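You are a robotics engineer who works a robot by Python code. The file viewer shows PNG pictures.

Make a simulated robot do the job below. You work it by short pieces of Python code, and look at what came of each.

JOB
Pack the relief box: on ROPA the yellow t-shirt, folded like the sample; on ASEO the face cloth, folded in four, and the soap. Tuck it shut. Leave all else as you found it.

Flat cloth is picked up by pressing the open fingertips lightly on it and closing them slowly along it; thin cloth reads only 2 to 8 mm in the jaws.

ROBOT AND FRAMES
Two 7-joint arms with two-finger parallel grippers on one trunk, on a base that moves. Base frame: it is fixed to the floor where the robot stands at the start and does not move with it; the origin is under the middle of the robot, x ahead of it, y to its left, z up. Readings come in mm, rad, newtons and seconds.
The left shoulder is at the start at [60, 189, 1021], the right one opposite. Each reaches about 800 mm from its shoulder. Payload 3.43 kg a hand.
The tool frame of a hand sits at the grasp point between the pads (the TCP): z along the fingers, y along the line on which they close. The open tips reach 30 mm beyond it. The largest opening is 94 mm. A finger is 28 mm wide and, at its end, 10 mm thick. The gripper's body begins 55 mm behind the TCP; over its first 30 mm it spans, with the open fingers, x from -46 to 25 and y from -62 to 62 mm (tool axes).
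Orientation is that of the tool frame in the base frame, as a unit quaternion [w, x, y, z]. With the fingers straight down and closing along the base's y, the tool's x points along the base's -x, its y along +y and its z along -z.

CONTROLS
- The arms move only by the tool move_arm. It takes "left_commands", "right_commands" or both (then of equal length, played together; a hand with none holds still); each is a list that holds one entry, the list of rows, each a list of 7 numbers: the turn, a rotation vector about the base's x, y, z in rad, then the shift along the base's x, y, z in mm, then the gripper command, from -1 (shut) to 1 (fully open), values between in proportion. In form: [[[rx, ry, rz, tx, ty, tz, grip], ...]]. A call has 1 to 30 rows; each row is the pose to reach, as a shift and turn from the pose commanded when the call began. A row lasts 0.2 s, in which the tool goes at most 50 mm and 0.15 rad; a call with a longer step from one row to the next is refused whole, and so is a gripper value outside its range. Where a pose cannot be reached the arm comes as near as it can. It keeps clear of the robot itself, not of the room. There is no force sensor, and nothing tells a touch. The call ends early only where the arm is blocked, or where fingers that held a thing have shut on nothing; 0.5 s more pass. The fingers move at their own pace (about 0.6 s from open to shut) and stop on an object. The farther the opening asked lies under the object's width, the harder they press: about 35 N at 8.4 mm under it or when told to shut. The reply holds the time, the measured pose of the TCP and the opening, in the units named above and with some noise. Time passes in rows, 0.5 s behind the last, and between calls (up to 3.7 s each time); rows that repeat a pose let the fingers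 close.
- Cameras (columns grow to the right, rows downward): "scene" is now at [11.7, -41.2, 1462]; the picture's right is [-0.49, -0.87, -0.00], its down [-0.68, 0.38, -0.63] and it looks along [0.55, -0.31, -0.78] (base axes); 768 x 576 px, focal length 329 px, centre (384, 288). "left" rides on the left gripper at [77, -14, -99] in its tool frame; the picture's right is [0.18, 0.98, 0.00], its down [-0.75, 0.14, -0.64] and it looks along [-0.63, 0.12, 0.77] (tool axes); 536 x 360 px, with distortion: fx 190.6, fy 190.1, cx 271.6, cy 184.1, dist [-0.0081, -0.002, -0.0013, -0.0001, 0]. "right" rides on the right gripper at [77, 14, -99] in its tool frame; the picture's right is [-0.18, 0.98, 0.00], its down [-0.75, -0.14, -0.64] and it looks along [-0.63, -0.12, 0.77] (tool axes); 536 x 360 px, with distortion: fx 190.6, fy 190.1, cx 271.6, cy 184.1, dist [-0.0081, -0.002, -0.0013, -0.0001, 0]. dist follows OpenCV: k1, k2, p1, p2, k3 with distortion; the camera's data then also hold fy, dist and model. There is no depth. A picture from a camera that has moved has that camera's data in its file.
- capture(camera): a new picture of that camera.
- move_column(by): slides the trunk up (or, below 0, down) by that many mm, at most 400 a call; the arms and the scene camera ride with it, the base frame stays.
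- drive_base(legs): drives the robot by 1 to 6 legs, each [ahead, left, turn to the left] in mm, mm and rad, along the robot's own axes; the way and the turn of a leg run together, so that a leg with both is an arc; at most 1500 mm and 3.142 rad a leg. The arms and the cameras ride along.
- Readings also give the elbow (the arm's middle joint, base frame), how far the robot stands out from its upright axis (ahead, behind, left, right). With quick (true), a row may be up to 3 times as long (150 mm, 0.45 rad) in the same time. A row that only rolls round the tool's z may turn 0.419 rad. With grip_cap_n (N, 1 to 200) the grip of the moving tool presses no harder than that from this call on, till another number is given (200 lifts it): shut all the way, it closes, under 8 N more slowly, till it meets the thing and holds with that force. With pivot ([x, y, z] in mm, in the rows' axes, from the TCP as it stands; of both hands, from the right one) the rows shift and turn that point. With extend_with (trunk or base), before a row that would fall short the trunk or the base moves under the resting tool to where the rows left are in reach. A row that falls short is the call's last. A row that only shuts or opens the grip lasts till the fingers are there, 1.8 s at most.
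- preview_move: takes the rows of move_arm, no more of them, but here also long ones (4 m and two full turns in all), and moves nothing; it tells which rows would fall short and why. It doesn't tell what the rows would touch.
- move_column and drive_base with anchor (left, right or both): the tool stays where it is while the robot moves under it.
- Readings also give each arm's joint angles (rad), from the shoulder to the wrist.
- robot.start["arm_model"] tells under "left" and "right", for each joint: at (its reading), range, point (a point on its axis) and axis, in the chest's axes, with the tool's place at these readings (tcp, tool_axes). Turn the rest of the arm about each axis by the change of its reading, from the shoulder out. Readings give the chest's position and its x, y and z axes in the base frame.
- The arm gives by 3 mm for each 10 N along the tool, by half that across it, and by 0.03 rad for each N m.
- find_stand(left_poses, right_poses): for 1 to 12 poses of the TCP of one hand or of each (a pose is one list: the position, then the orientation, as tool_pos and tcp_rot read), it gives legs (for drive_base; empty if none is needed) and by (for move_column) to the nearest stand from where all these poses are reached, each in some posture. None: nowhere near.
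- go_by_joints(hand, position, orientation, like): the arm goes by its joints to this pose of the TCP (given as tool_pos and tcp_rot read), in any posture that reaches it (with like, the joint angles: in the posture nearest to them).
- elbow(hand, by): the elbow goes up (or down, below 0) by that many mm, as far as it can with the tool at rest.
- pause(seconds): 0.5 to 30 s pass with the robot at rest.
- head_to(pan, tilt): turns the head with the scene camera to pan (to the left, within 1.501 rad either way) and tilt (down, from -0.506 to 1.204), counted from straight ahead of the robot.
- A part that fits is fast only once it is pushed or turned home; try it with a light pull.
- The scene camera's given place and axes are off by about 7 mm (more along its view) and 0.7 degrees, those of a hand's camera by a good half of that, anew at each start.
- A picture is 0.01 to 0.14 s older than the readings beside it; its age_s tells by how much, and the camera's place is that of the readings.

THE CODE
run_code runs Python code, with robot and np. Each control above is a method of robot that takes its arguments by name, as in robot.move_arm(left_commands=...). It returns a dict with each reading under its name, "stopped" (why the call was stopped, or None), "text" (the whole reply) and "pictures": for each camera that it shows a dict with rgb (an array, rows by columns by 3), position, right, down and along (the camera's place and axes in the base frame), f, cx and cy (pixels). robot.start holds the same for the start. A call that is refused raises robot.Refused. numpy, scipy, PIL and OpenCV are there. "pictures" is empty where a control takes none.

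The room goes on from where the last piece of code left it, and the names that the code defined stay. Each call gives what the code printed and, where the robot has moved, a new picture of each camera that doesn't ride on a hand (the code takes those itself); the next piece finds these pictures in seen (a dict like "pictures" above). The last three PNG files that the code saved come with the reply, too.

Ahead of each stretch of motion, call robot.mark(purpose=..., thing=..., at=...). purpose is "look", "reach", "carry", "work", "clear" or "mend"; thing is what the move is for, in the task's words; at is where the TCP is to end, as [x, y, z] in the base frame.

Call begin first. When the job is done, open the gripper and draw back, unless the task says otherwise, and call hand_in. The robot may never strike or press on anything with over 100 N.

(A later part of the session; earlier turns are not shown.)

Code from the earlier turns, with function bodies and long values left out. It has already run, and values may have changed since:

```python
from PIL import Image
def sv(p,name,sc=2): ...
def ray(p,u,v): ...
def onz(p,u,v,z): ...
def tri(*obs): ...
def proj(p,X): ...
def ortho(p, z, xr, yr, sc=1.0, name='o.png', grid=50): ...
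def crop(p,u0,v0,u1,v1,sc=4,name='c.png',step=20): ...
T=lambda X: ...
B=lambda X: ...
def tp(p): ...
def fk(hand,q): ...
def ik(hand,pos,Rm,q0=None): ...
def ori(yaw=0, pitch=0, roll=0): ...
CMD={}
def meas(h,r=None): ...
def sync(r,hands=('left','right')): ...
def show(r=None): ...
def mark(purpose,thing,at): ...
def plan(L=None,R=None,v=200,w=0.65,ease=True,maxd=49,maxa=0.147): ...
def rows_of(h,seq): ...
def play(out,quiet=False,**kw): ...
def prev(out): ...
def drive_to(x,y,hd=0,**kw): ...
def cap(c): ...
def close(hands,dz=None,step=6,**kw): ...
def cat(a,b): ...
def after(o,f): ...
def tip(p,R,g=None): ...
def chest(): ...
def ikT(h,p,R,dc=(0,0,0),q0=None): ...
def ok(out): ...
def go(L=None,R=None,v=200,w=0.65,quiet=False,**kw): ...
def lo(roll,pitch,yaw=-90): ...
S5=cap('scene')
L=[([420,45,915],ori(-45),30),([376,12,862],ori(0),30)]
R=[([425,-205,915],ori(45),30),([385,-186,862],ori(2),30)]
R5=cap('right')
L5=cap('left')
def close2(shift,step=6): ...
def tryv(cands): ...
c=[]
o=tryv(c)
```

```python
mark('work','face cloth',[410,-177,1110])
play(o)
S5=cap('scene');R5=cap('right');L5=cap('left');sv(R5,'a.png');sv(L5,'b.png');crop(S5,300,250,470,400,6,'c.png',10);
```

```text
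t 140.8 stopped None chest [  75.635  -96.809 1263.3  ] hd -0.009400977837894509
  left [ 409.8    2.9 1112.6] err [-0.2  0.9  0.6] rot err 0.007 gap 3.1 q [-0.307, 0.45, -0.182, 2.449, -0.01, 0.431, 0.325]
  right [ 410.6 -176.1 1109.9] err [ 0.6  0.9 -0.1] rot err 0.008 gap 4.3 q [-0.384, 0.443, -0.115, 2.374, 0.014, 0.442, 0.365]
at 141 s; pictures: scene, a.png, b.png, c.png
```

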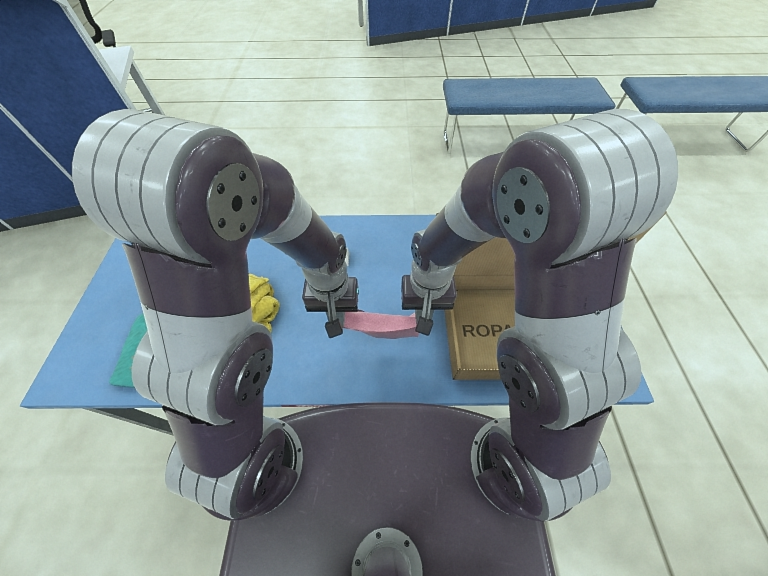

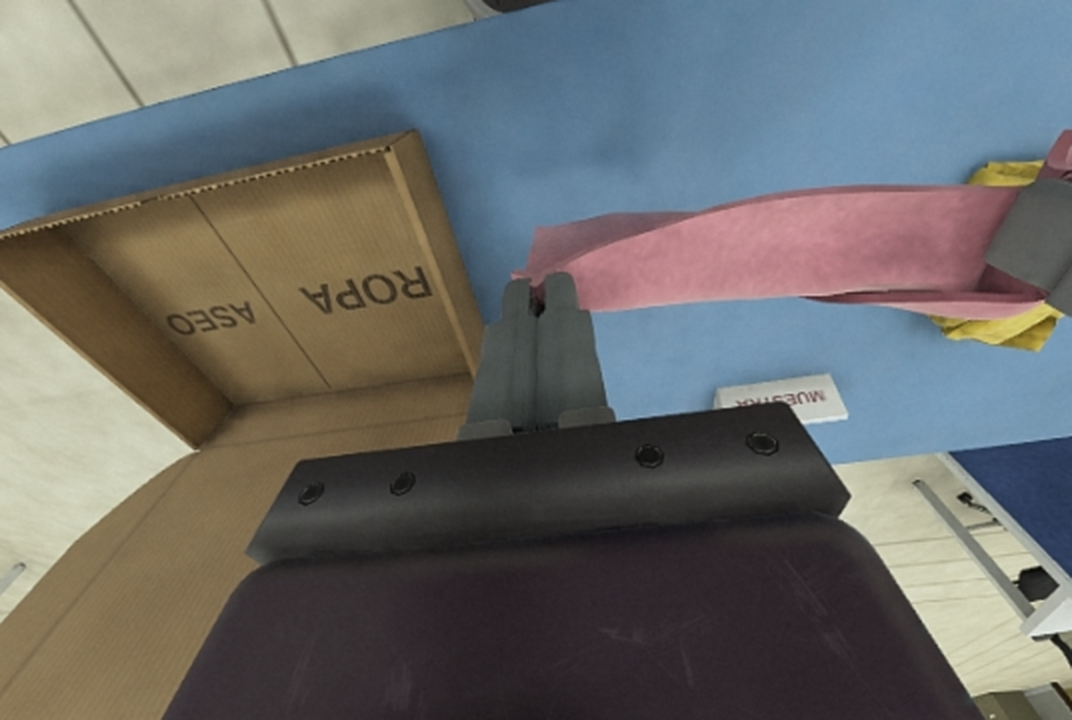

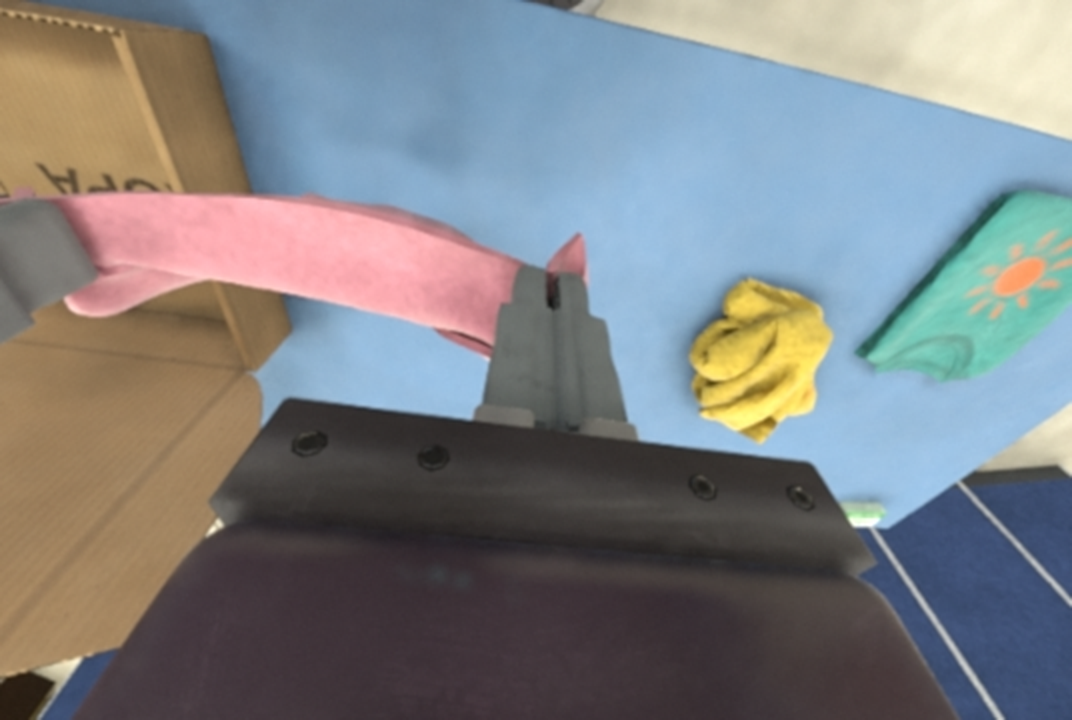

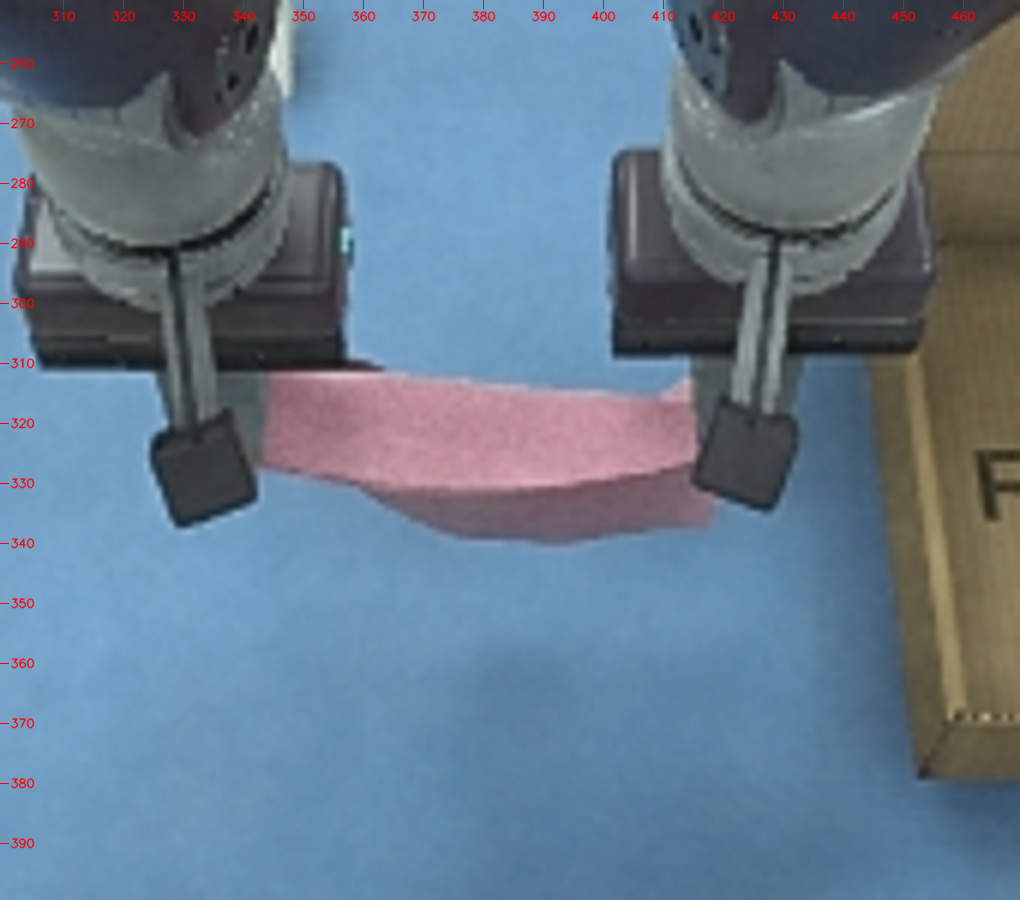

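```python
mark('work','face cloth',[410,12,1112])
go([([410,12,1112],ori(50))],[([410,-181,1110],ori(-15))],v=100)
S5=cap('scene');R5=cap('right');L5=cap('left');sv(R5,'a.png');sv(L5,'b.png');crop(S5,300,250,470,400,6,'c.png',10);
```

```text
t 143.4 stopped None chest [  75.439  -96.766 1263.3  ] hd -0.009400977837894509
  left [ 410.1   11.3 1111.9] err [ 0.1 -0.7 -0.1] rot err 0.008 gap 2.9 q [-0.272, 0.431, -0.148, 2.44, 0.012, 0.426, 1.145]
  right [ 410.4 -179.3 1110.1] err [0.4 1.7 0.1] rot err 0.009 gap 4.1 q [-0.37, 0.435, -0.105, 2.379, 0.023, 0.429, 0.602]
at 144 s; pictures: scene, a.png, b.png, c.png
```

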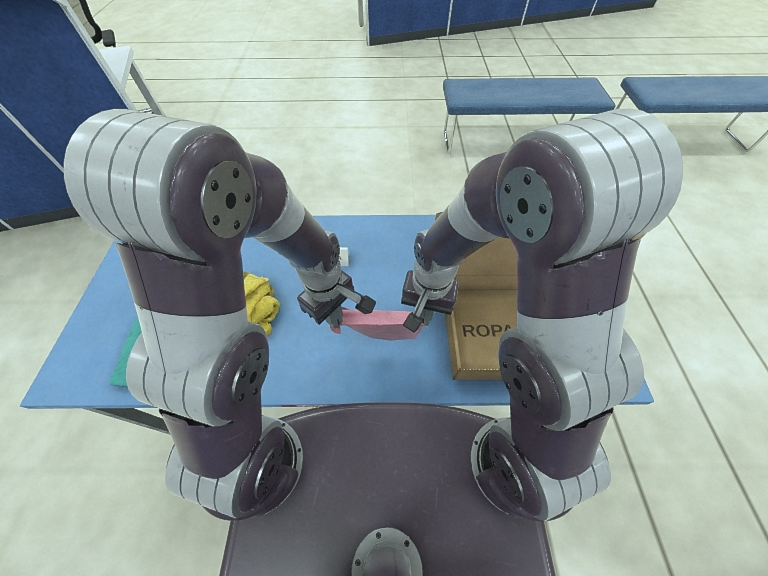

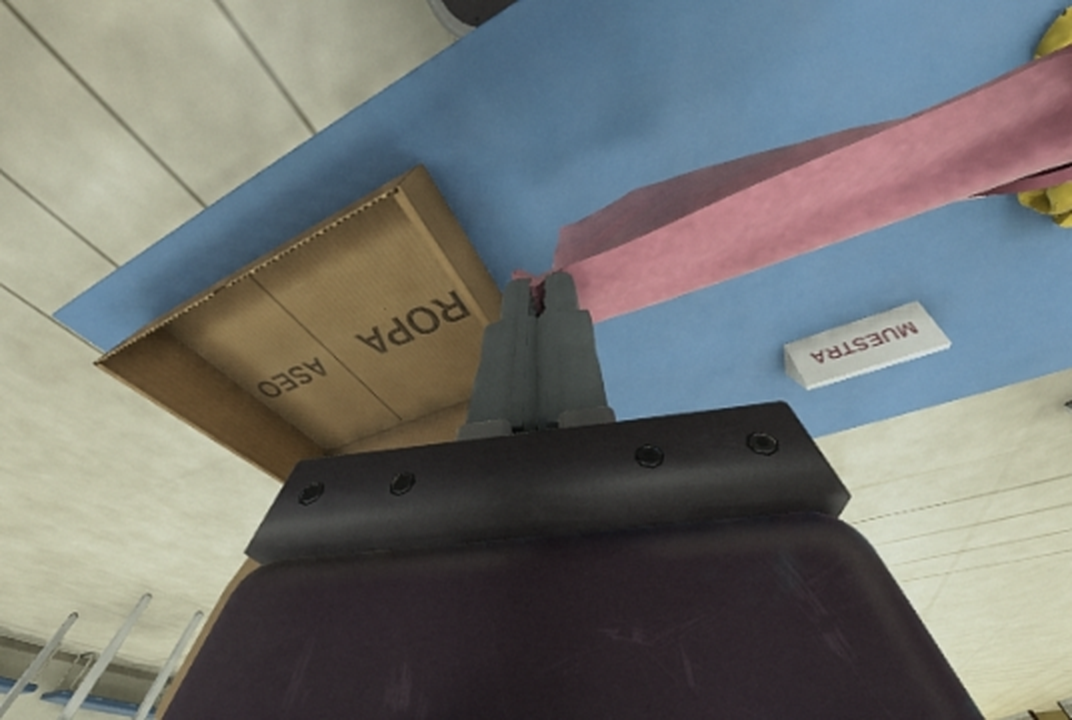

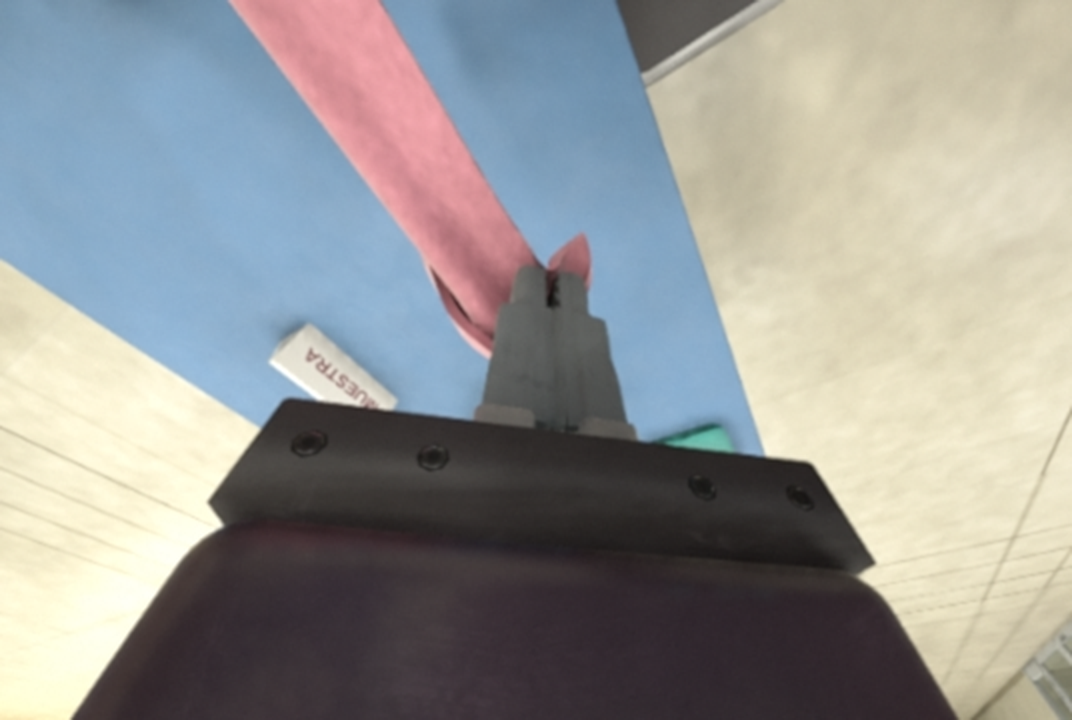

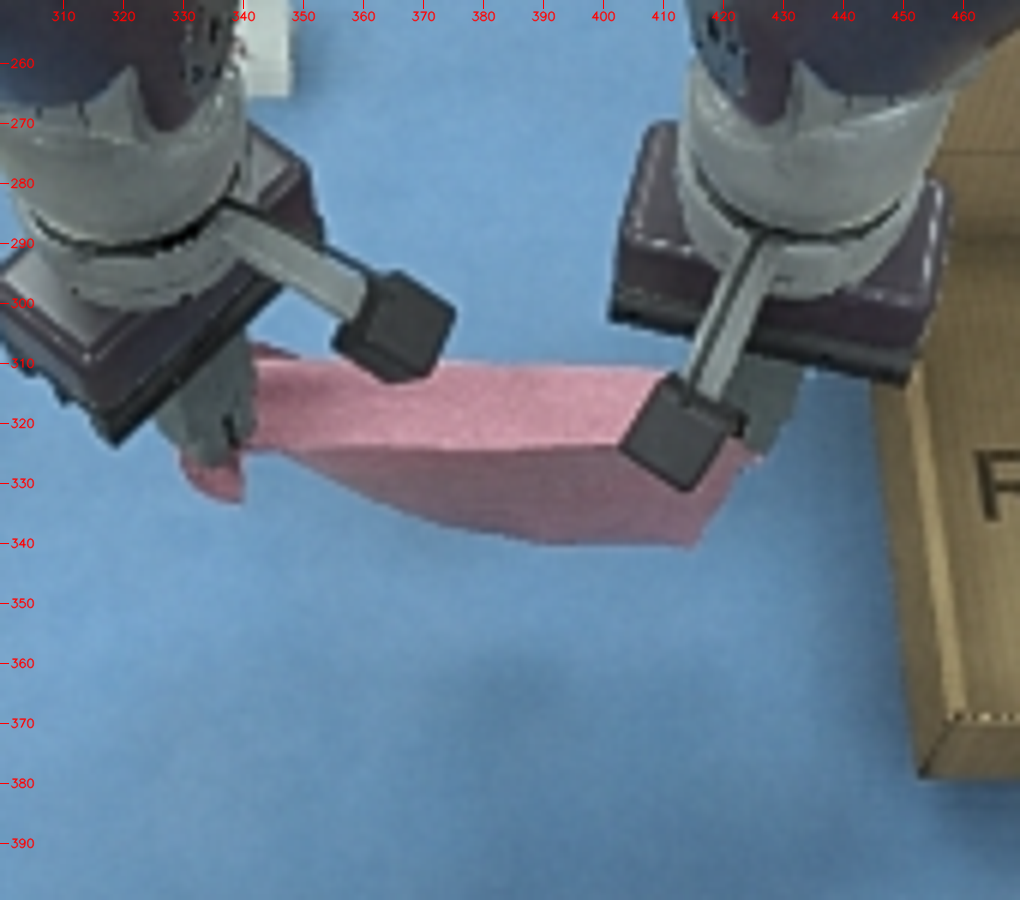

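```python
print(tri((S5,414.5,341),(R5,282,114)),tri((S5,389,340),(R5,318,94.5)))
```

```text
(array([ 490.816, -191.426,  776.059]), [1.9, 1.9]) (array([ 453.435, -114.066,  871.856]), [0.9, 0.9])
at 144 s; pictures: none, as the robot has not moved
```

```python
mark('work','face cloth',[400,-195,1125])
go([([500,32,1135],ori(25,-8))],[([500,-160,1133],ori(-10,-8))],v=140,quiet=True)
o={'left':[(np.array([440,12,1150]),ori(25,-14),0),(np.array([390,-4,1125]),ori(25,-20),0),(np.array([390,-4,1125]),ori(25,-20),0)],
   'right':[(np.array([440,-180,1148]),ori(-10,-14),0),(np.array([390,-196,1123]),ori(-10,-20),0),(np.array([390,-196,1123]),ori(-10,-20),0)]}
play(ok(o),quick=True)
S5=cap('scene');R5=cap('right');L5=cap('left');sv(R5,'a.png');sv(L5,'b.png');crop(S5,300,250,470,400,6,'c.png',10);
```

```text
t 146.6 stopped None chest [  77.075  -96.304 1263.2  ] hd -0.009400977837894509
  left [ 391.    -3.3 1125.2] err [1.  0.7 0.2] rot err 0.009 gap 2.9 q [-0.278, 0.522, -0.141, 2.234, 0.131, 0.866, 0.628]
  right [ 391.6 -194.2 1123.1] err [1.6 1.8 0.1] rot err 0.014 gap 4.1 q [-0.276, 0.511, -0.098, 2.203, 0.133, 0.866, 0.349]
at 147 s; pictures: scene, a.png, b.png, c.png
```

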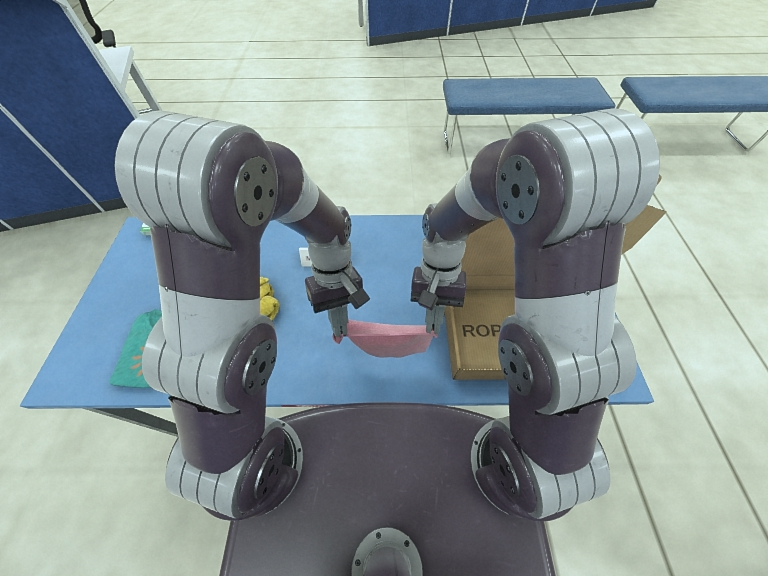

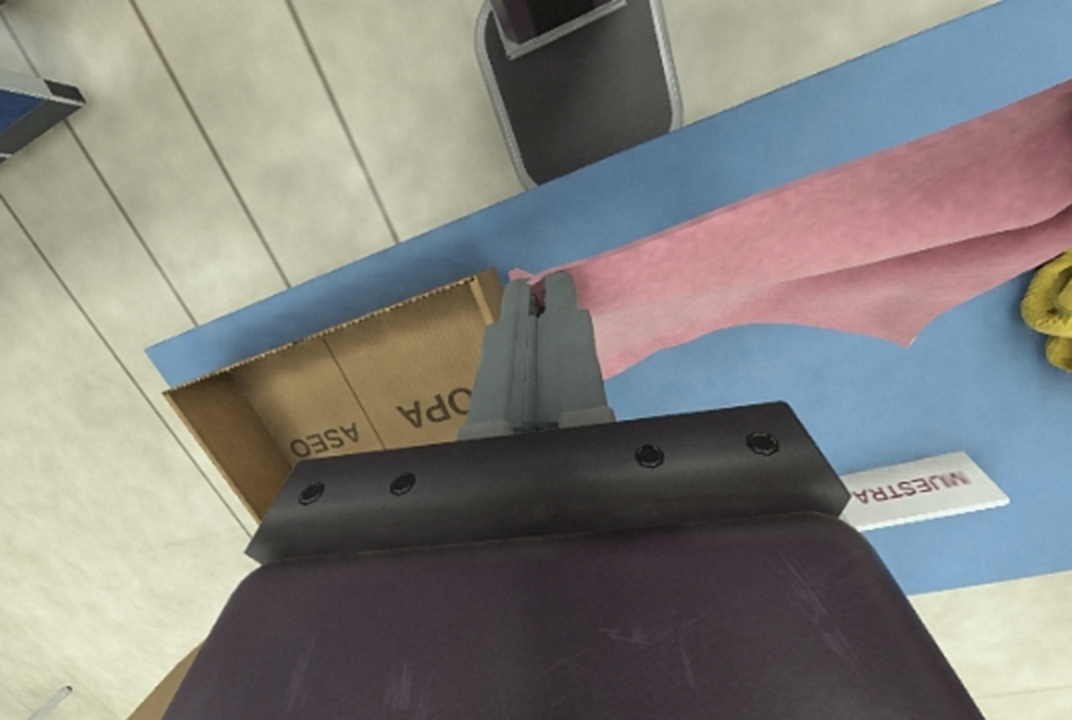

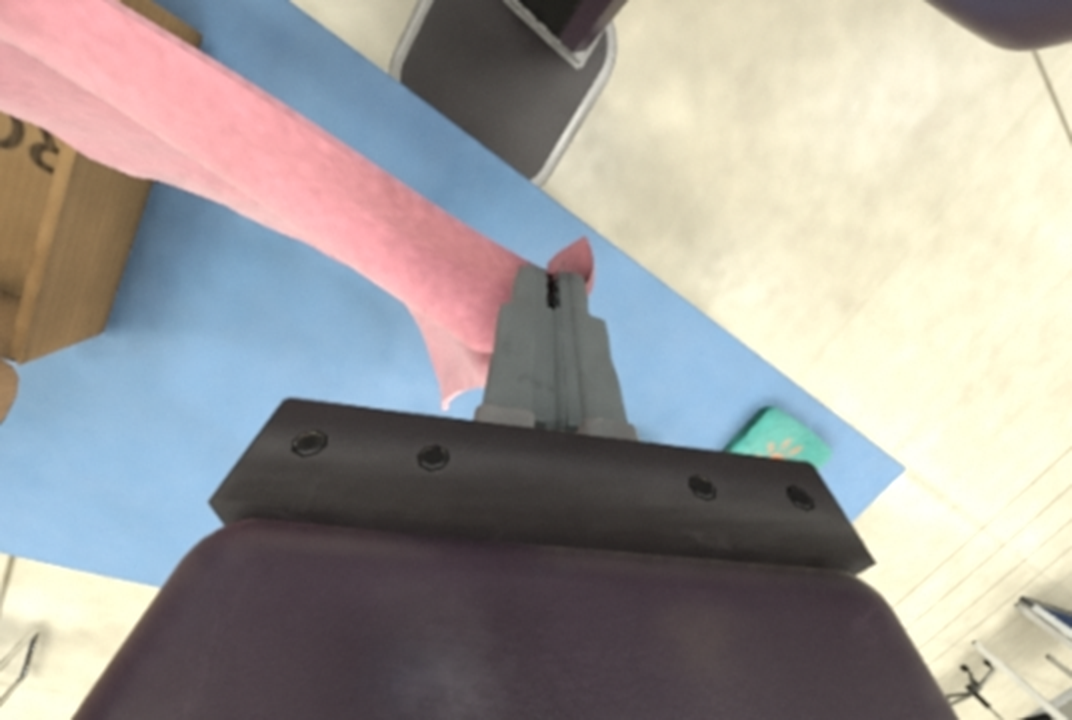

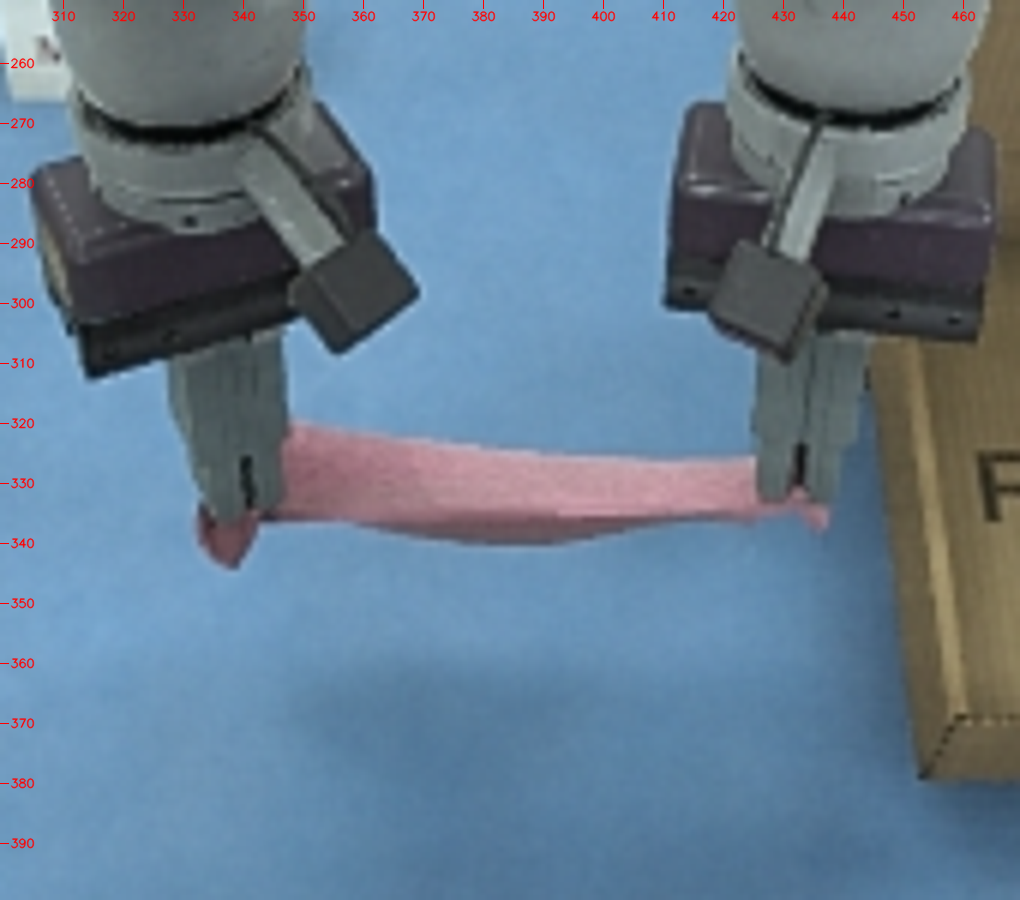

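```python
print(tri((R5,455,172),(L5,222,203)))
S5=cap('scene');R5=cap('right');L5=cap('left');sv(R5,'a.png');sv(L5,'b.png');crop(S5,300,280,470,400,6,'c.png',10);
```

```text
(array([507.227,  16.772, 959.739]), [2.2, 2.2])
at 151 s; pictures: a.png, b.png, c.png
```

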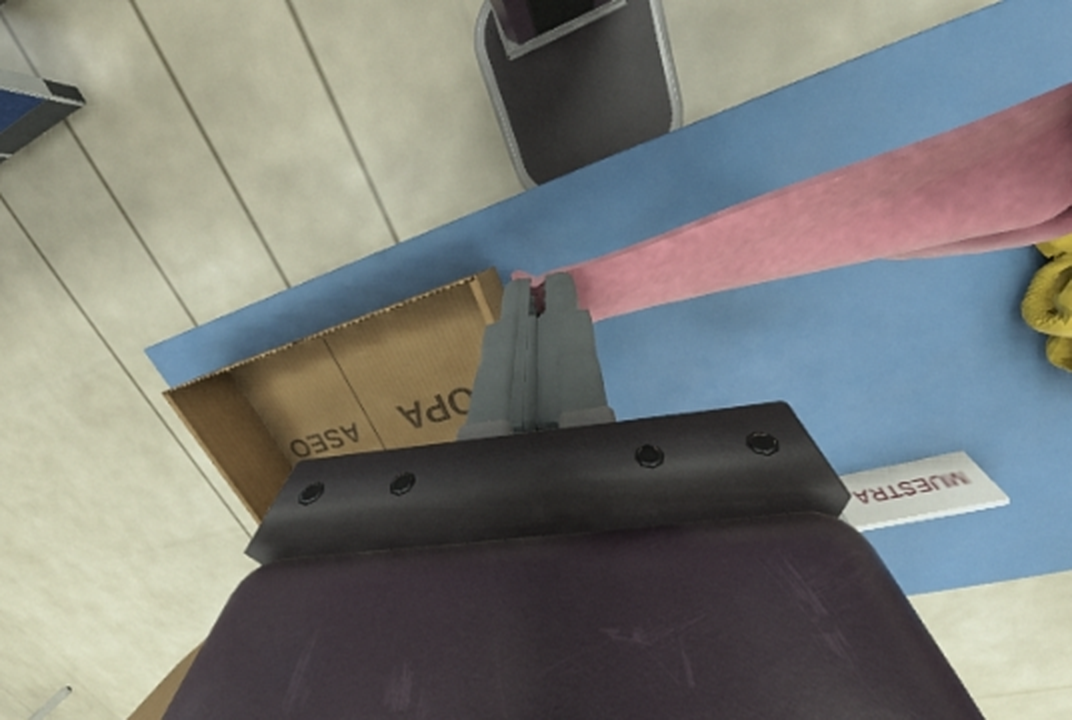

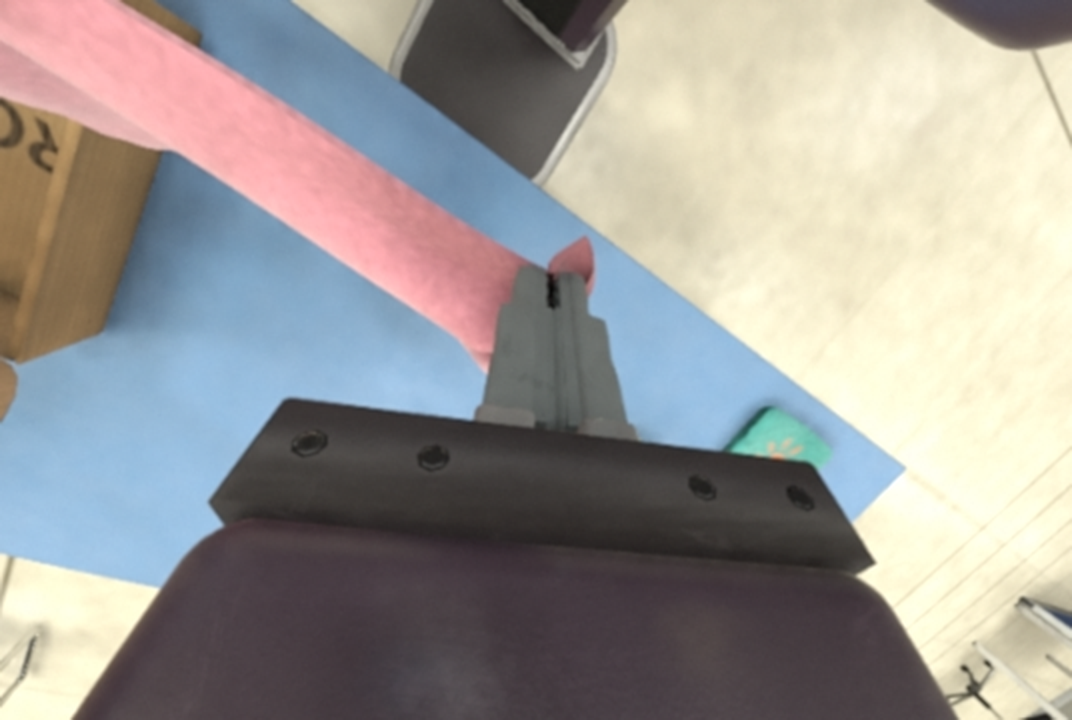

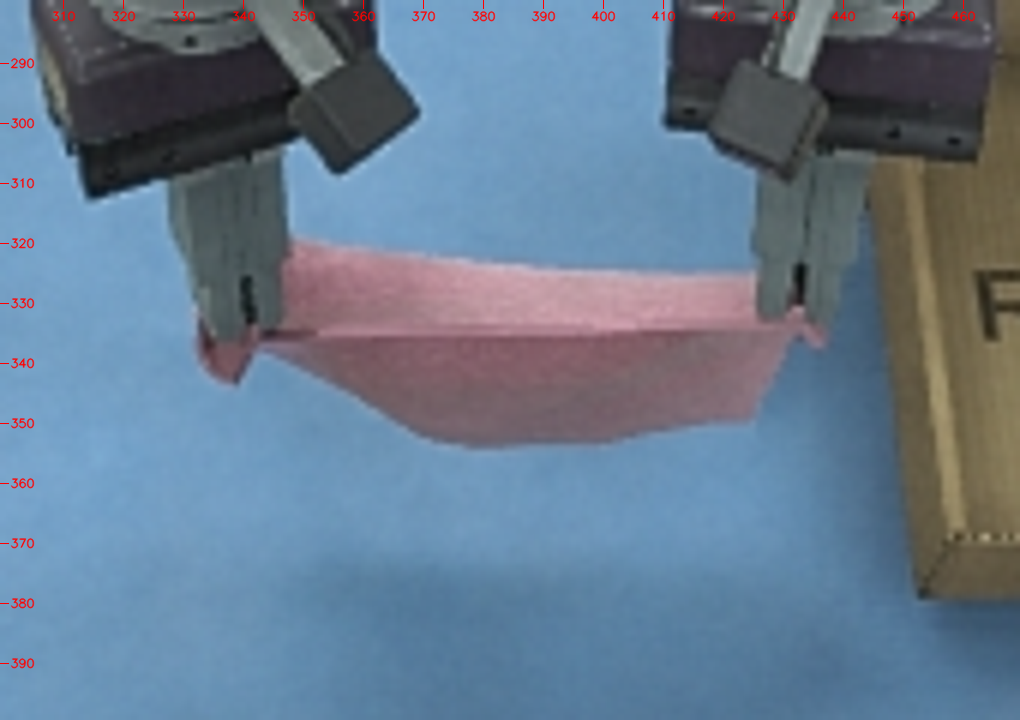

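```python
def two(pts,oL,oR,w=192):
    return [([x,y+w/2,z+2],a) for (x,y,z),a in zip(pts,oL)],[([x,y-w/2,z],a) for (x,y,z),a in zip(pts,oR)]
pts=[(520,30,1115),(570,70,1065),(555,30,1030),(490,-40,950),(420,-80,880),(385,-90,840)]
oL=[ori(25,-5),ori(25,3),ori(25,3),ori(20,0),ori(12,0),ori(5,0)]
oR=[ori(-10,-5),ori(-10,3),ori(-10,3),ori(-8,0),ori(-4,0),ori(0,0)]
L,R=two(pts,oL,oR)
o=tryv([(L,R,[160,120,130,130,130,100]),(L,R,[140,100,110,110,110,90])])
mark('work','face cloth',R[-1][0])
play(o)
S5=cap('scene');R5=cap('right');L5=cap('left');sv(R5,'a.png');sv(L5,'b.png');ortho(S5,803,(300,700),(-300,100),2.5,'c.png',20);
```

```text
0 ok
t 158.0 stopped None chest [  76.068  -96.698 1263.3  ] hd -0.009400977837894509
  left [385.1   6.5 842.3] err [0.1 0.5 0.3] rot err 0.002 gap 2.9 q [-0.319, 1.086, 0.391, 1.939, -0.003, -0.278, 0.421]
  right [ 384.6 -185.3  841.1] err [-0.4  0.7  1.1] rot err 0.011 gap 4.1 q [-0.387, 1.121, 0.33, 1.943, -0.017, -0.25, 0.405]
at 158 s; pictures: scene, a.png, b.png, c.png
```

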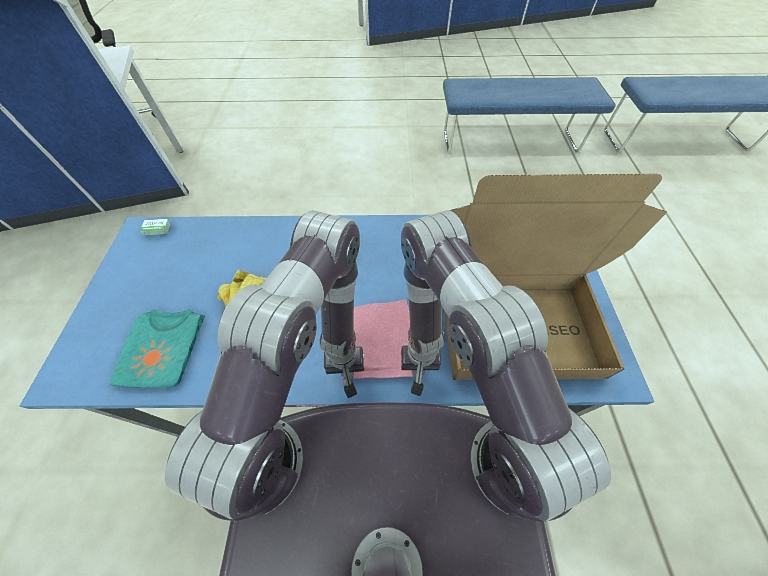

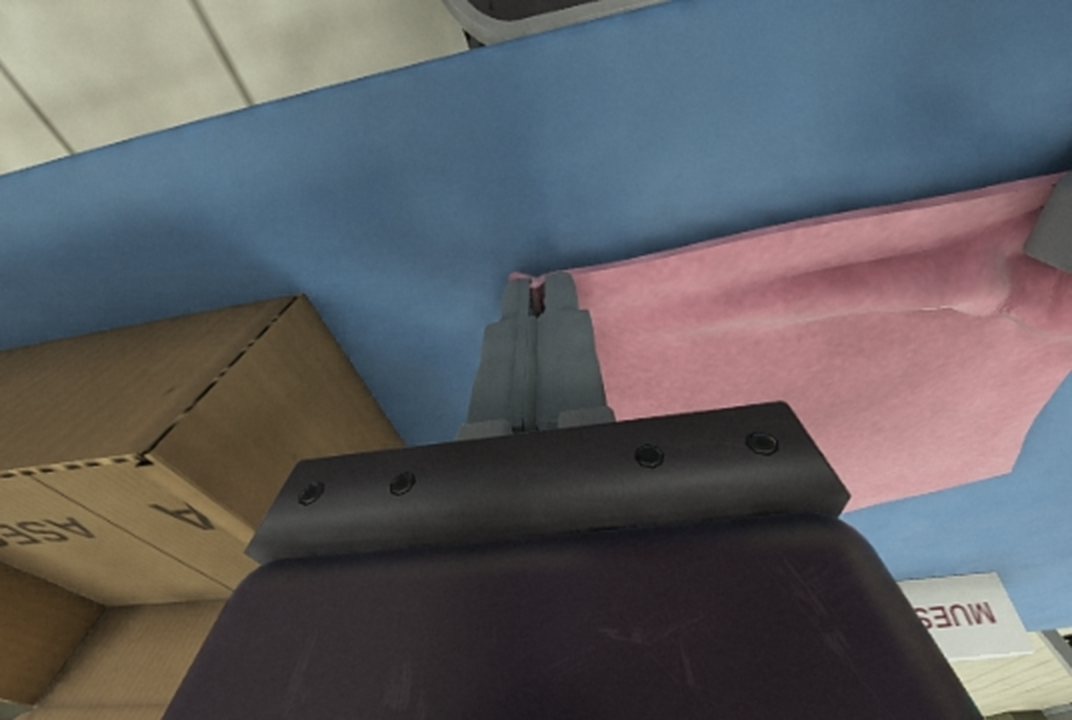

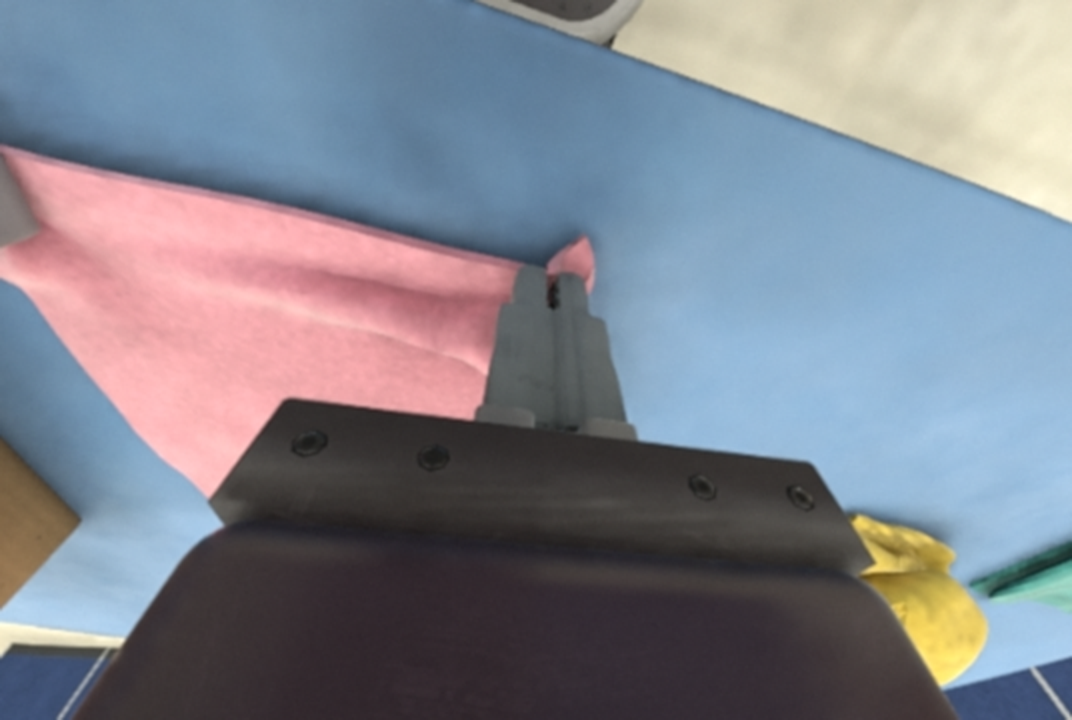

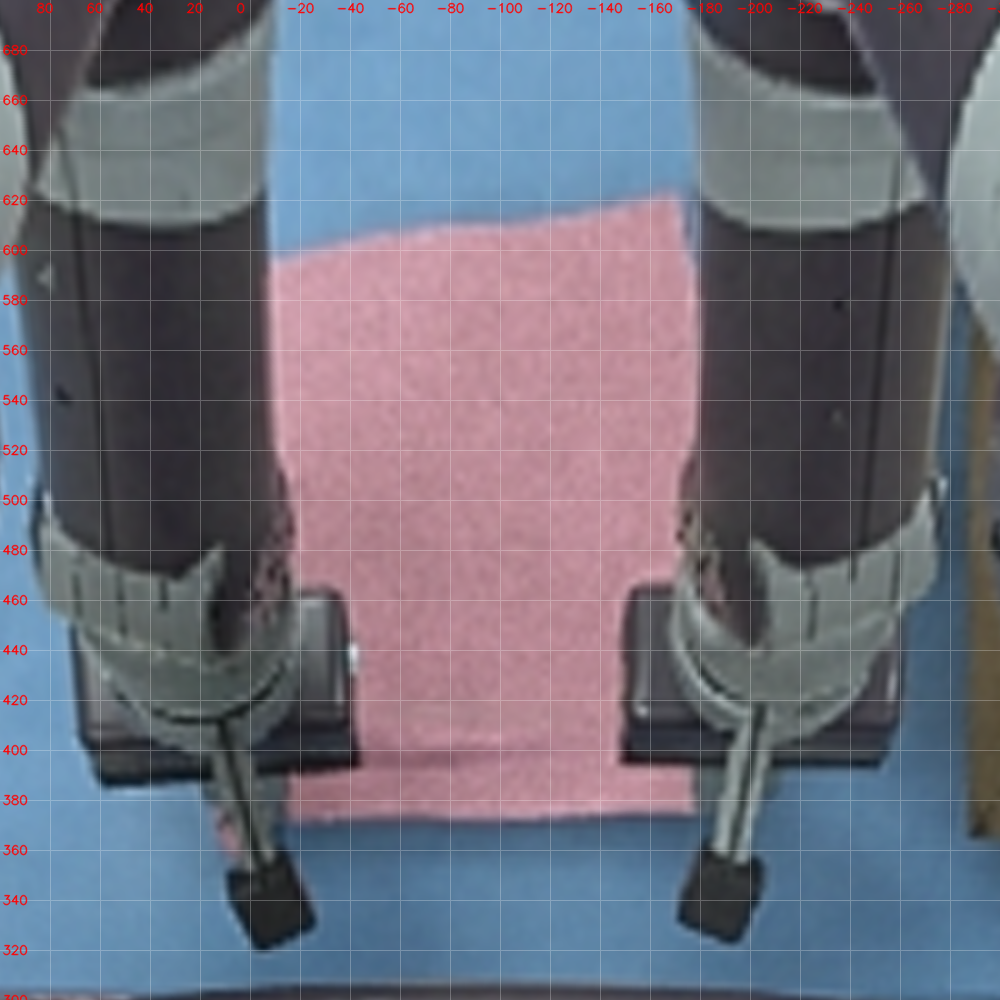

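```python
fl=onz(R5,506,236,803);print(fl)
pl=CMD['left'][0];pr=CMD['right'][0]
L=[(pl+[0,12,-4],None,30),(pl+[5,22,40],ori(-5),32),([470,55,905],ori(-45),32),(np.r_[fl[0]-20,fl[1]-18,872],ori(-80),32)]
R=[(pr+[0,-12,-4],None,30),(pr+[5,-16,40],ori(10),32),([490,-185,905],ori(55),32),([596,-163,872],ori(100),32)]
mark('reach','face cloth',R[-1][0])
o=tryv([(L,R,[18,110,170,170]),(L,R,[18,90,130,130])]);play(o)
S5=cap('scene');R5=cap('right');L5=cap('left')
Image.fromarray(np.hstack([ortho(L5,803,(320,660),(-30,150),3,None,20),ortho(R5,803,(320,660),(-270,-90),3,None,20)])).save('a.png');ortho(S5,803,(300,700),(-280,120),2.5,'c.png',20);
```

```text
[563.397  78.458 803.   ]
0 ok
t 162.2 stopped None chest [  77.011  -96.597 1267.2  ] hd -0.009400977837894509
  left [542.6  61.1 871.6] err [-0.8  0.7 -0.4] rot err 0.003 gap 32.9 q [-0.066, 1.223, 0.056, 1.637, -0.003, 0.223, -1.316]
  right [ 596.  -162.2  872.9] err [0.  0.8 0.9] rot err 0.008 gap 33.1 q [-0.272, 1.34, 0.044, 1.25, -0.009, 0.511, -1.47]
at 162 s; pictures: scene, a.png, c.png
```

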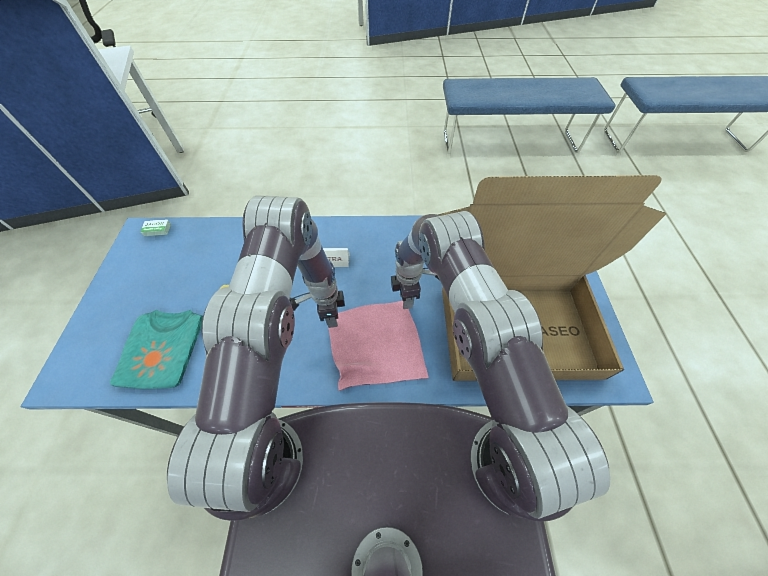

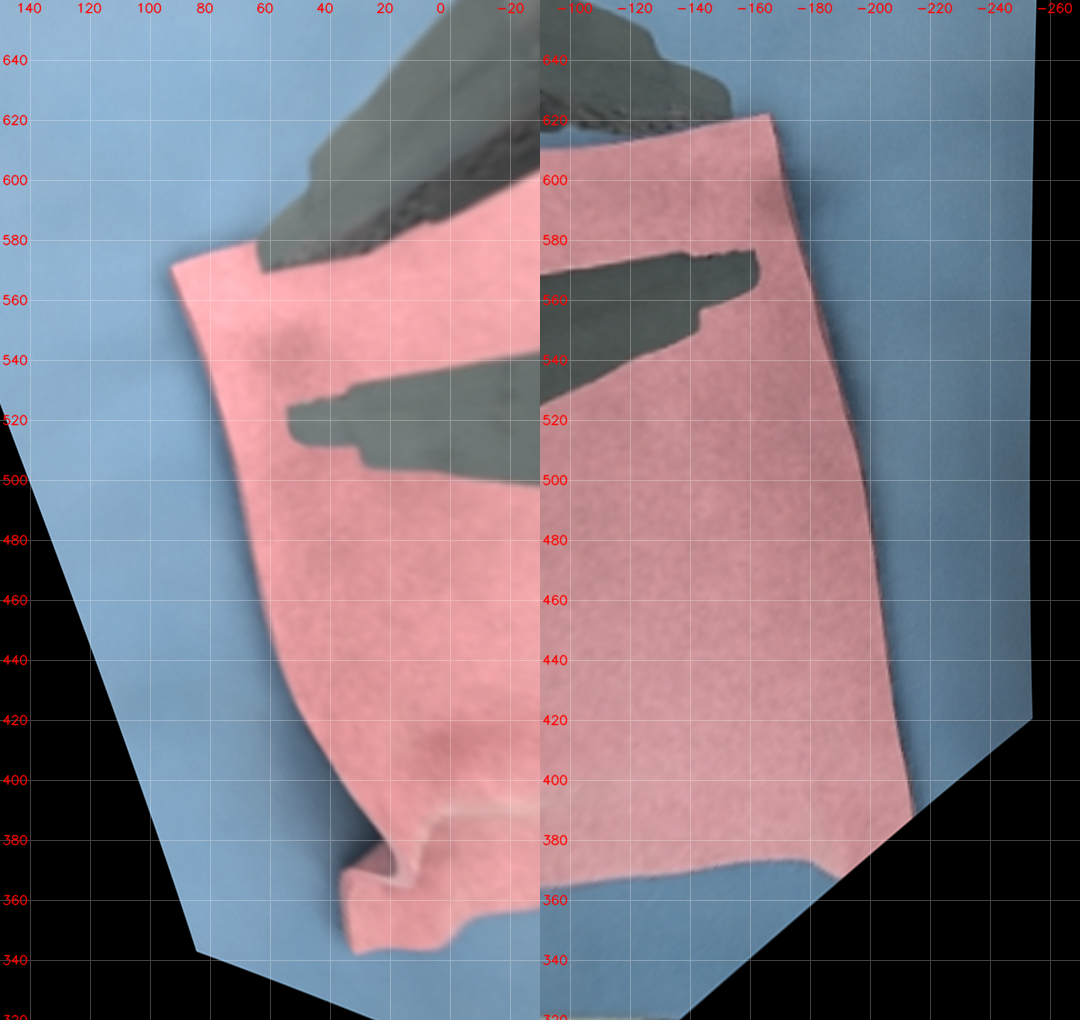

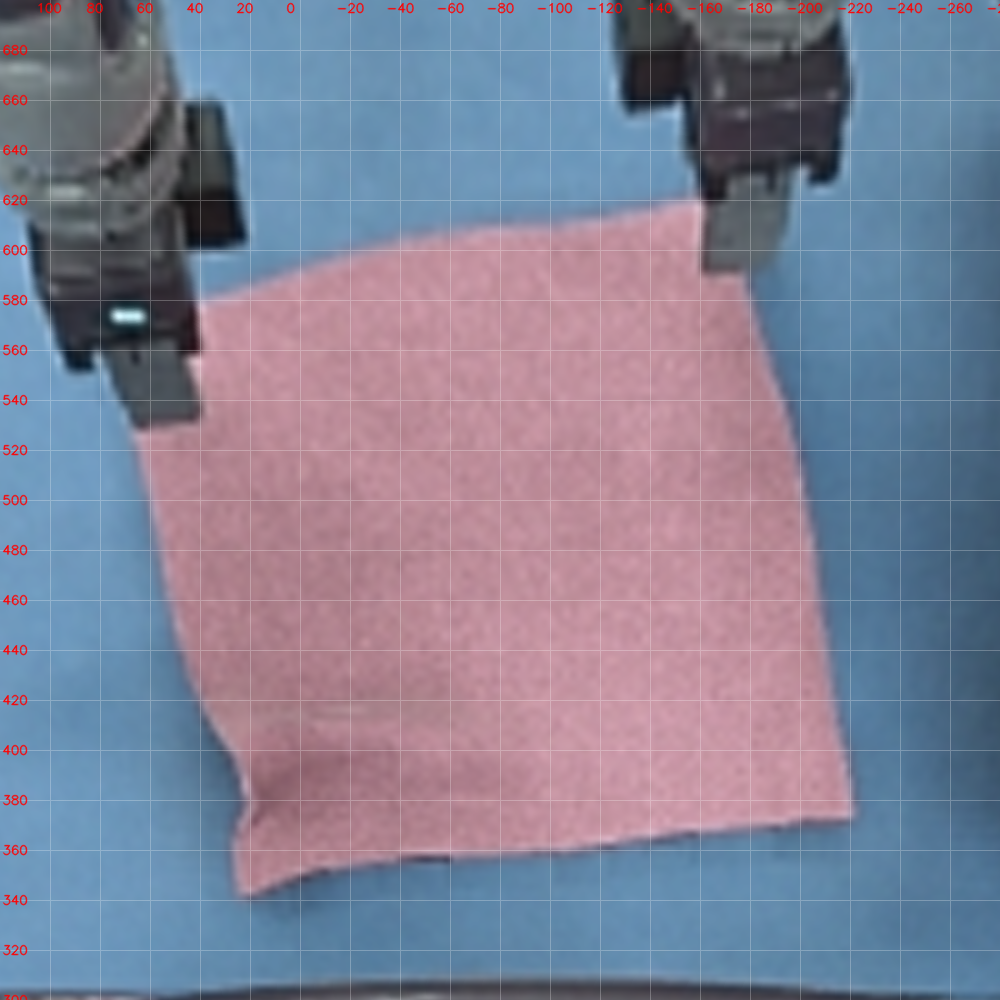

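```python
mark('reach','face cloth',[597,-156,829])
go([([555,72,850],ori(-73),32),([555,72,831],)],[([597,-156,848],ori(102),32),([597,-156,829],)],v=[70,45])
play(close(['left','right']))
mark('work','face cloth',[625,-158,842])
go([([590,74,843],ori(-80)),([631,71,845],ori(-90))],[([612,-154,841],ori(96)),([625,-158,843],ori(90))],v=80)
S5=cap('scene');R5=cap('right');L5=cap('left')
Image.fromarray(np.hstack([ortho(L5,803,(340,660),(-30,150),3,None,20),ortho(R5,803,(340,660),(-250,-70),3,None,20)])).save('a.png');ortho(S5,803,(300,700),(-280,120),2.5,'c.png',20);
```

```text
t 163.7 stopped None chest [  74.865  -97.051 1267.5  ] hd -0.009400977837894509
  left [554.   72.6 834.2] err [-1.   0.6  3.2] rot err 0.005 gap 30.2 q [-0.038, 1.358, 0.045, 1.489, -0.016, 0.248, -1.213]
  right [ 597.  -154.9  831.8] err [0.  1.1 2.8] rot err 0.008 gap 30.2 q [-0.288, 1.487, 0.031, 1.105, -0.014, 0.522, -1.485]
t 170.9 stopped None chest [  74.746  -97.127 1267.3  ] hd -0.009400977837894509
  left [553.9  72.3 834.4] err [-1.1  0.3  3.4] rot err 0.005 gap 5.8 q [-0.038, 1.356, 0.045, 1.492, -0.017, 0.244, -1.21]
  right [ 597.5 -154.7  832. ] err [0.5 1.3 3. ] rot err 0.007 gap 6.0 q [-0.288, 1.487, 0.031, 1.103, -0.01, 0.524, -1.491]
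t 172.5 stopped None chest [  77.466  -96.389 1267.1  ] hd -0.009400977837894509
  left [629.6  71.6 844.6] err [-1.4  0.6 -0.4] rot err 0.007 gap 5.5 q [-0.035, 1.511, -0.077, 1.157, -0.014, 0.546, -1.517]
  right [ 625.5 -156.9  843.1] err [0.5 1.1 0.1] rot err 0.012 gap 4.1 q [-0.269, 1.545, -0.026, 0.977, -0.009, 0.653, -1.306]
at 173 s; pictures: scene, a.png, c.png
```

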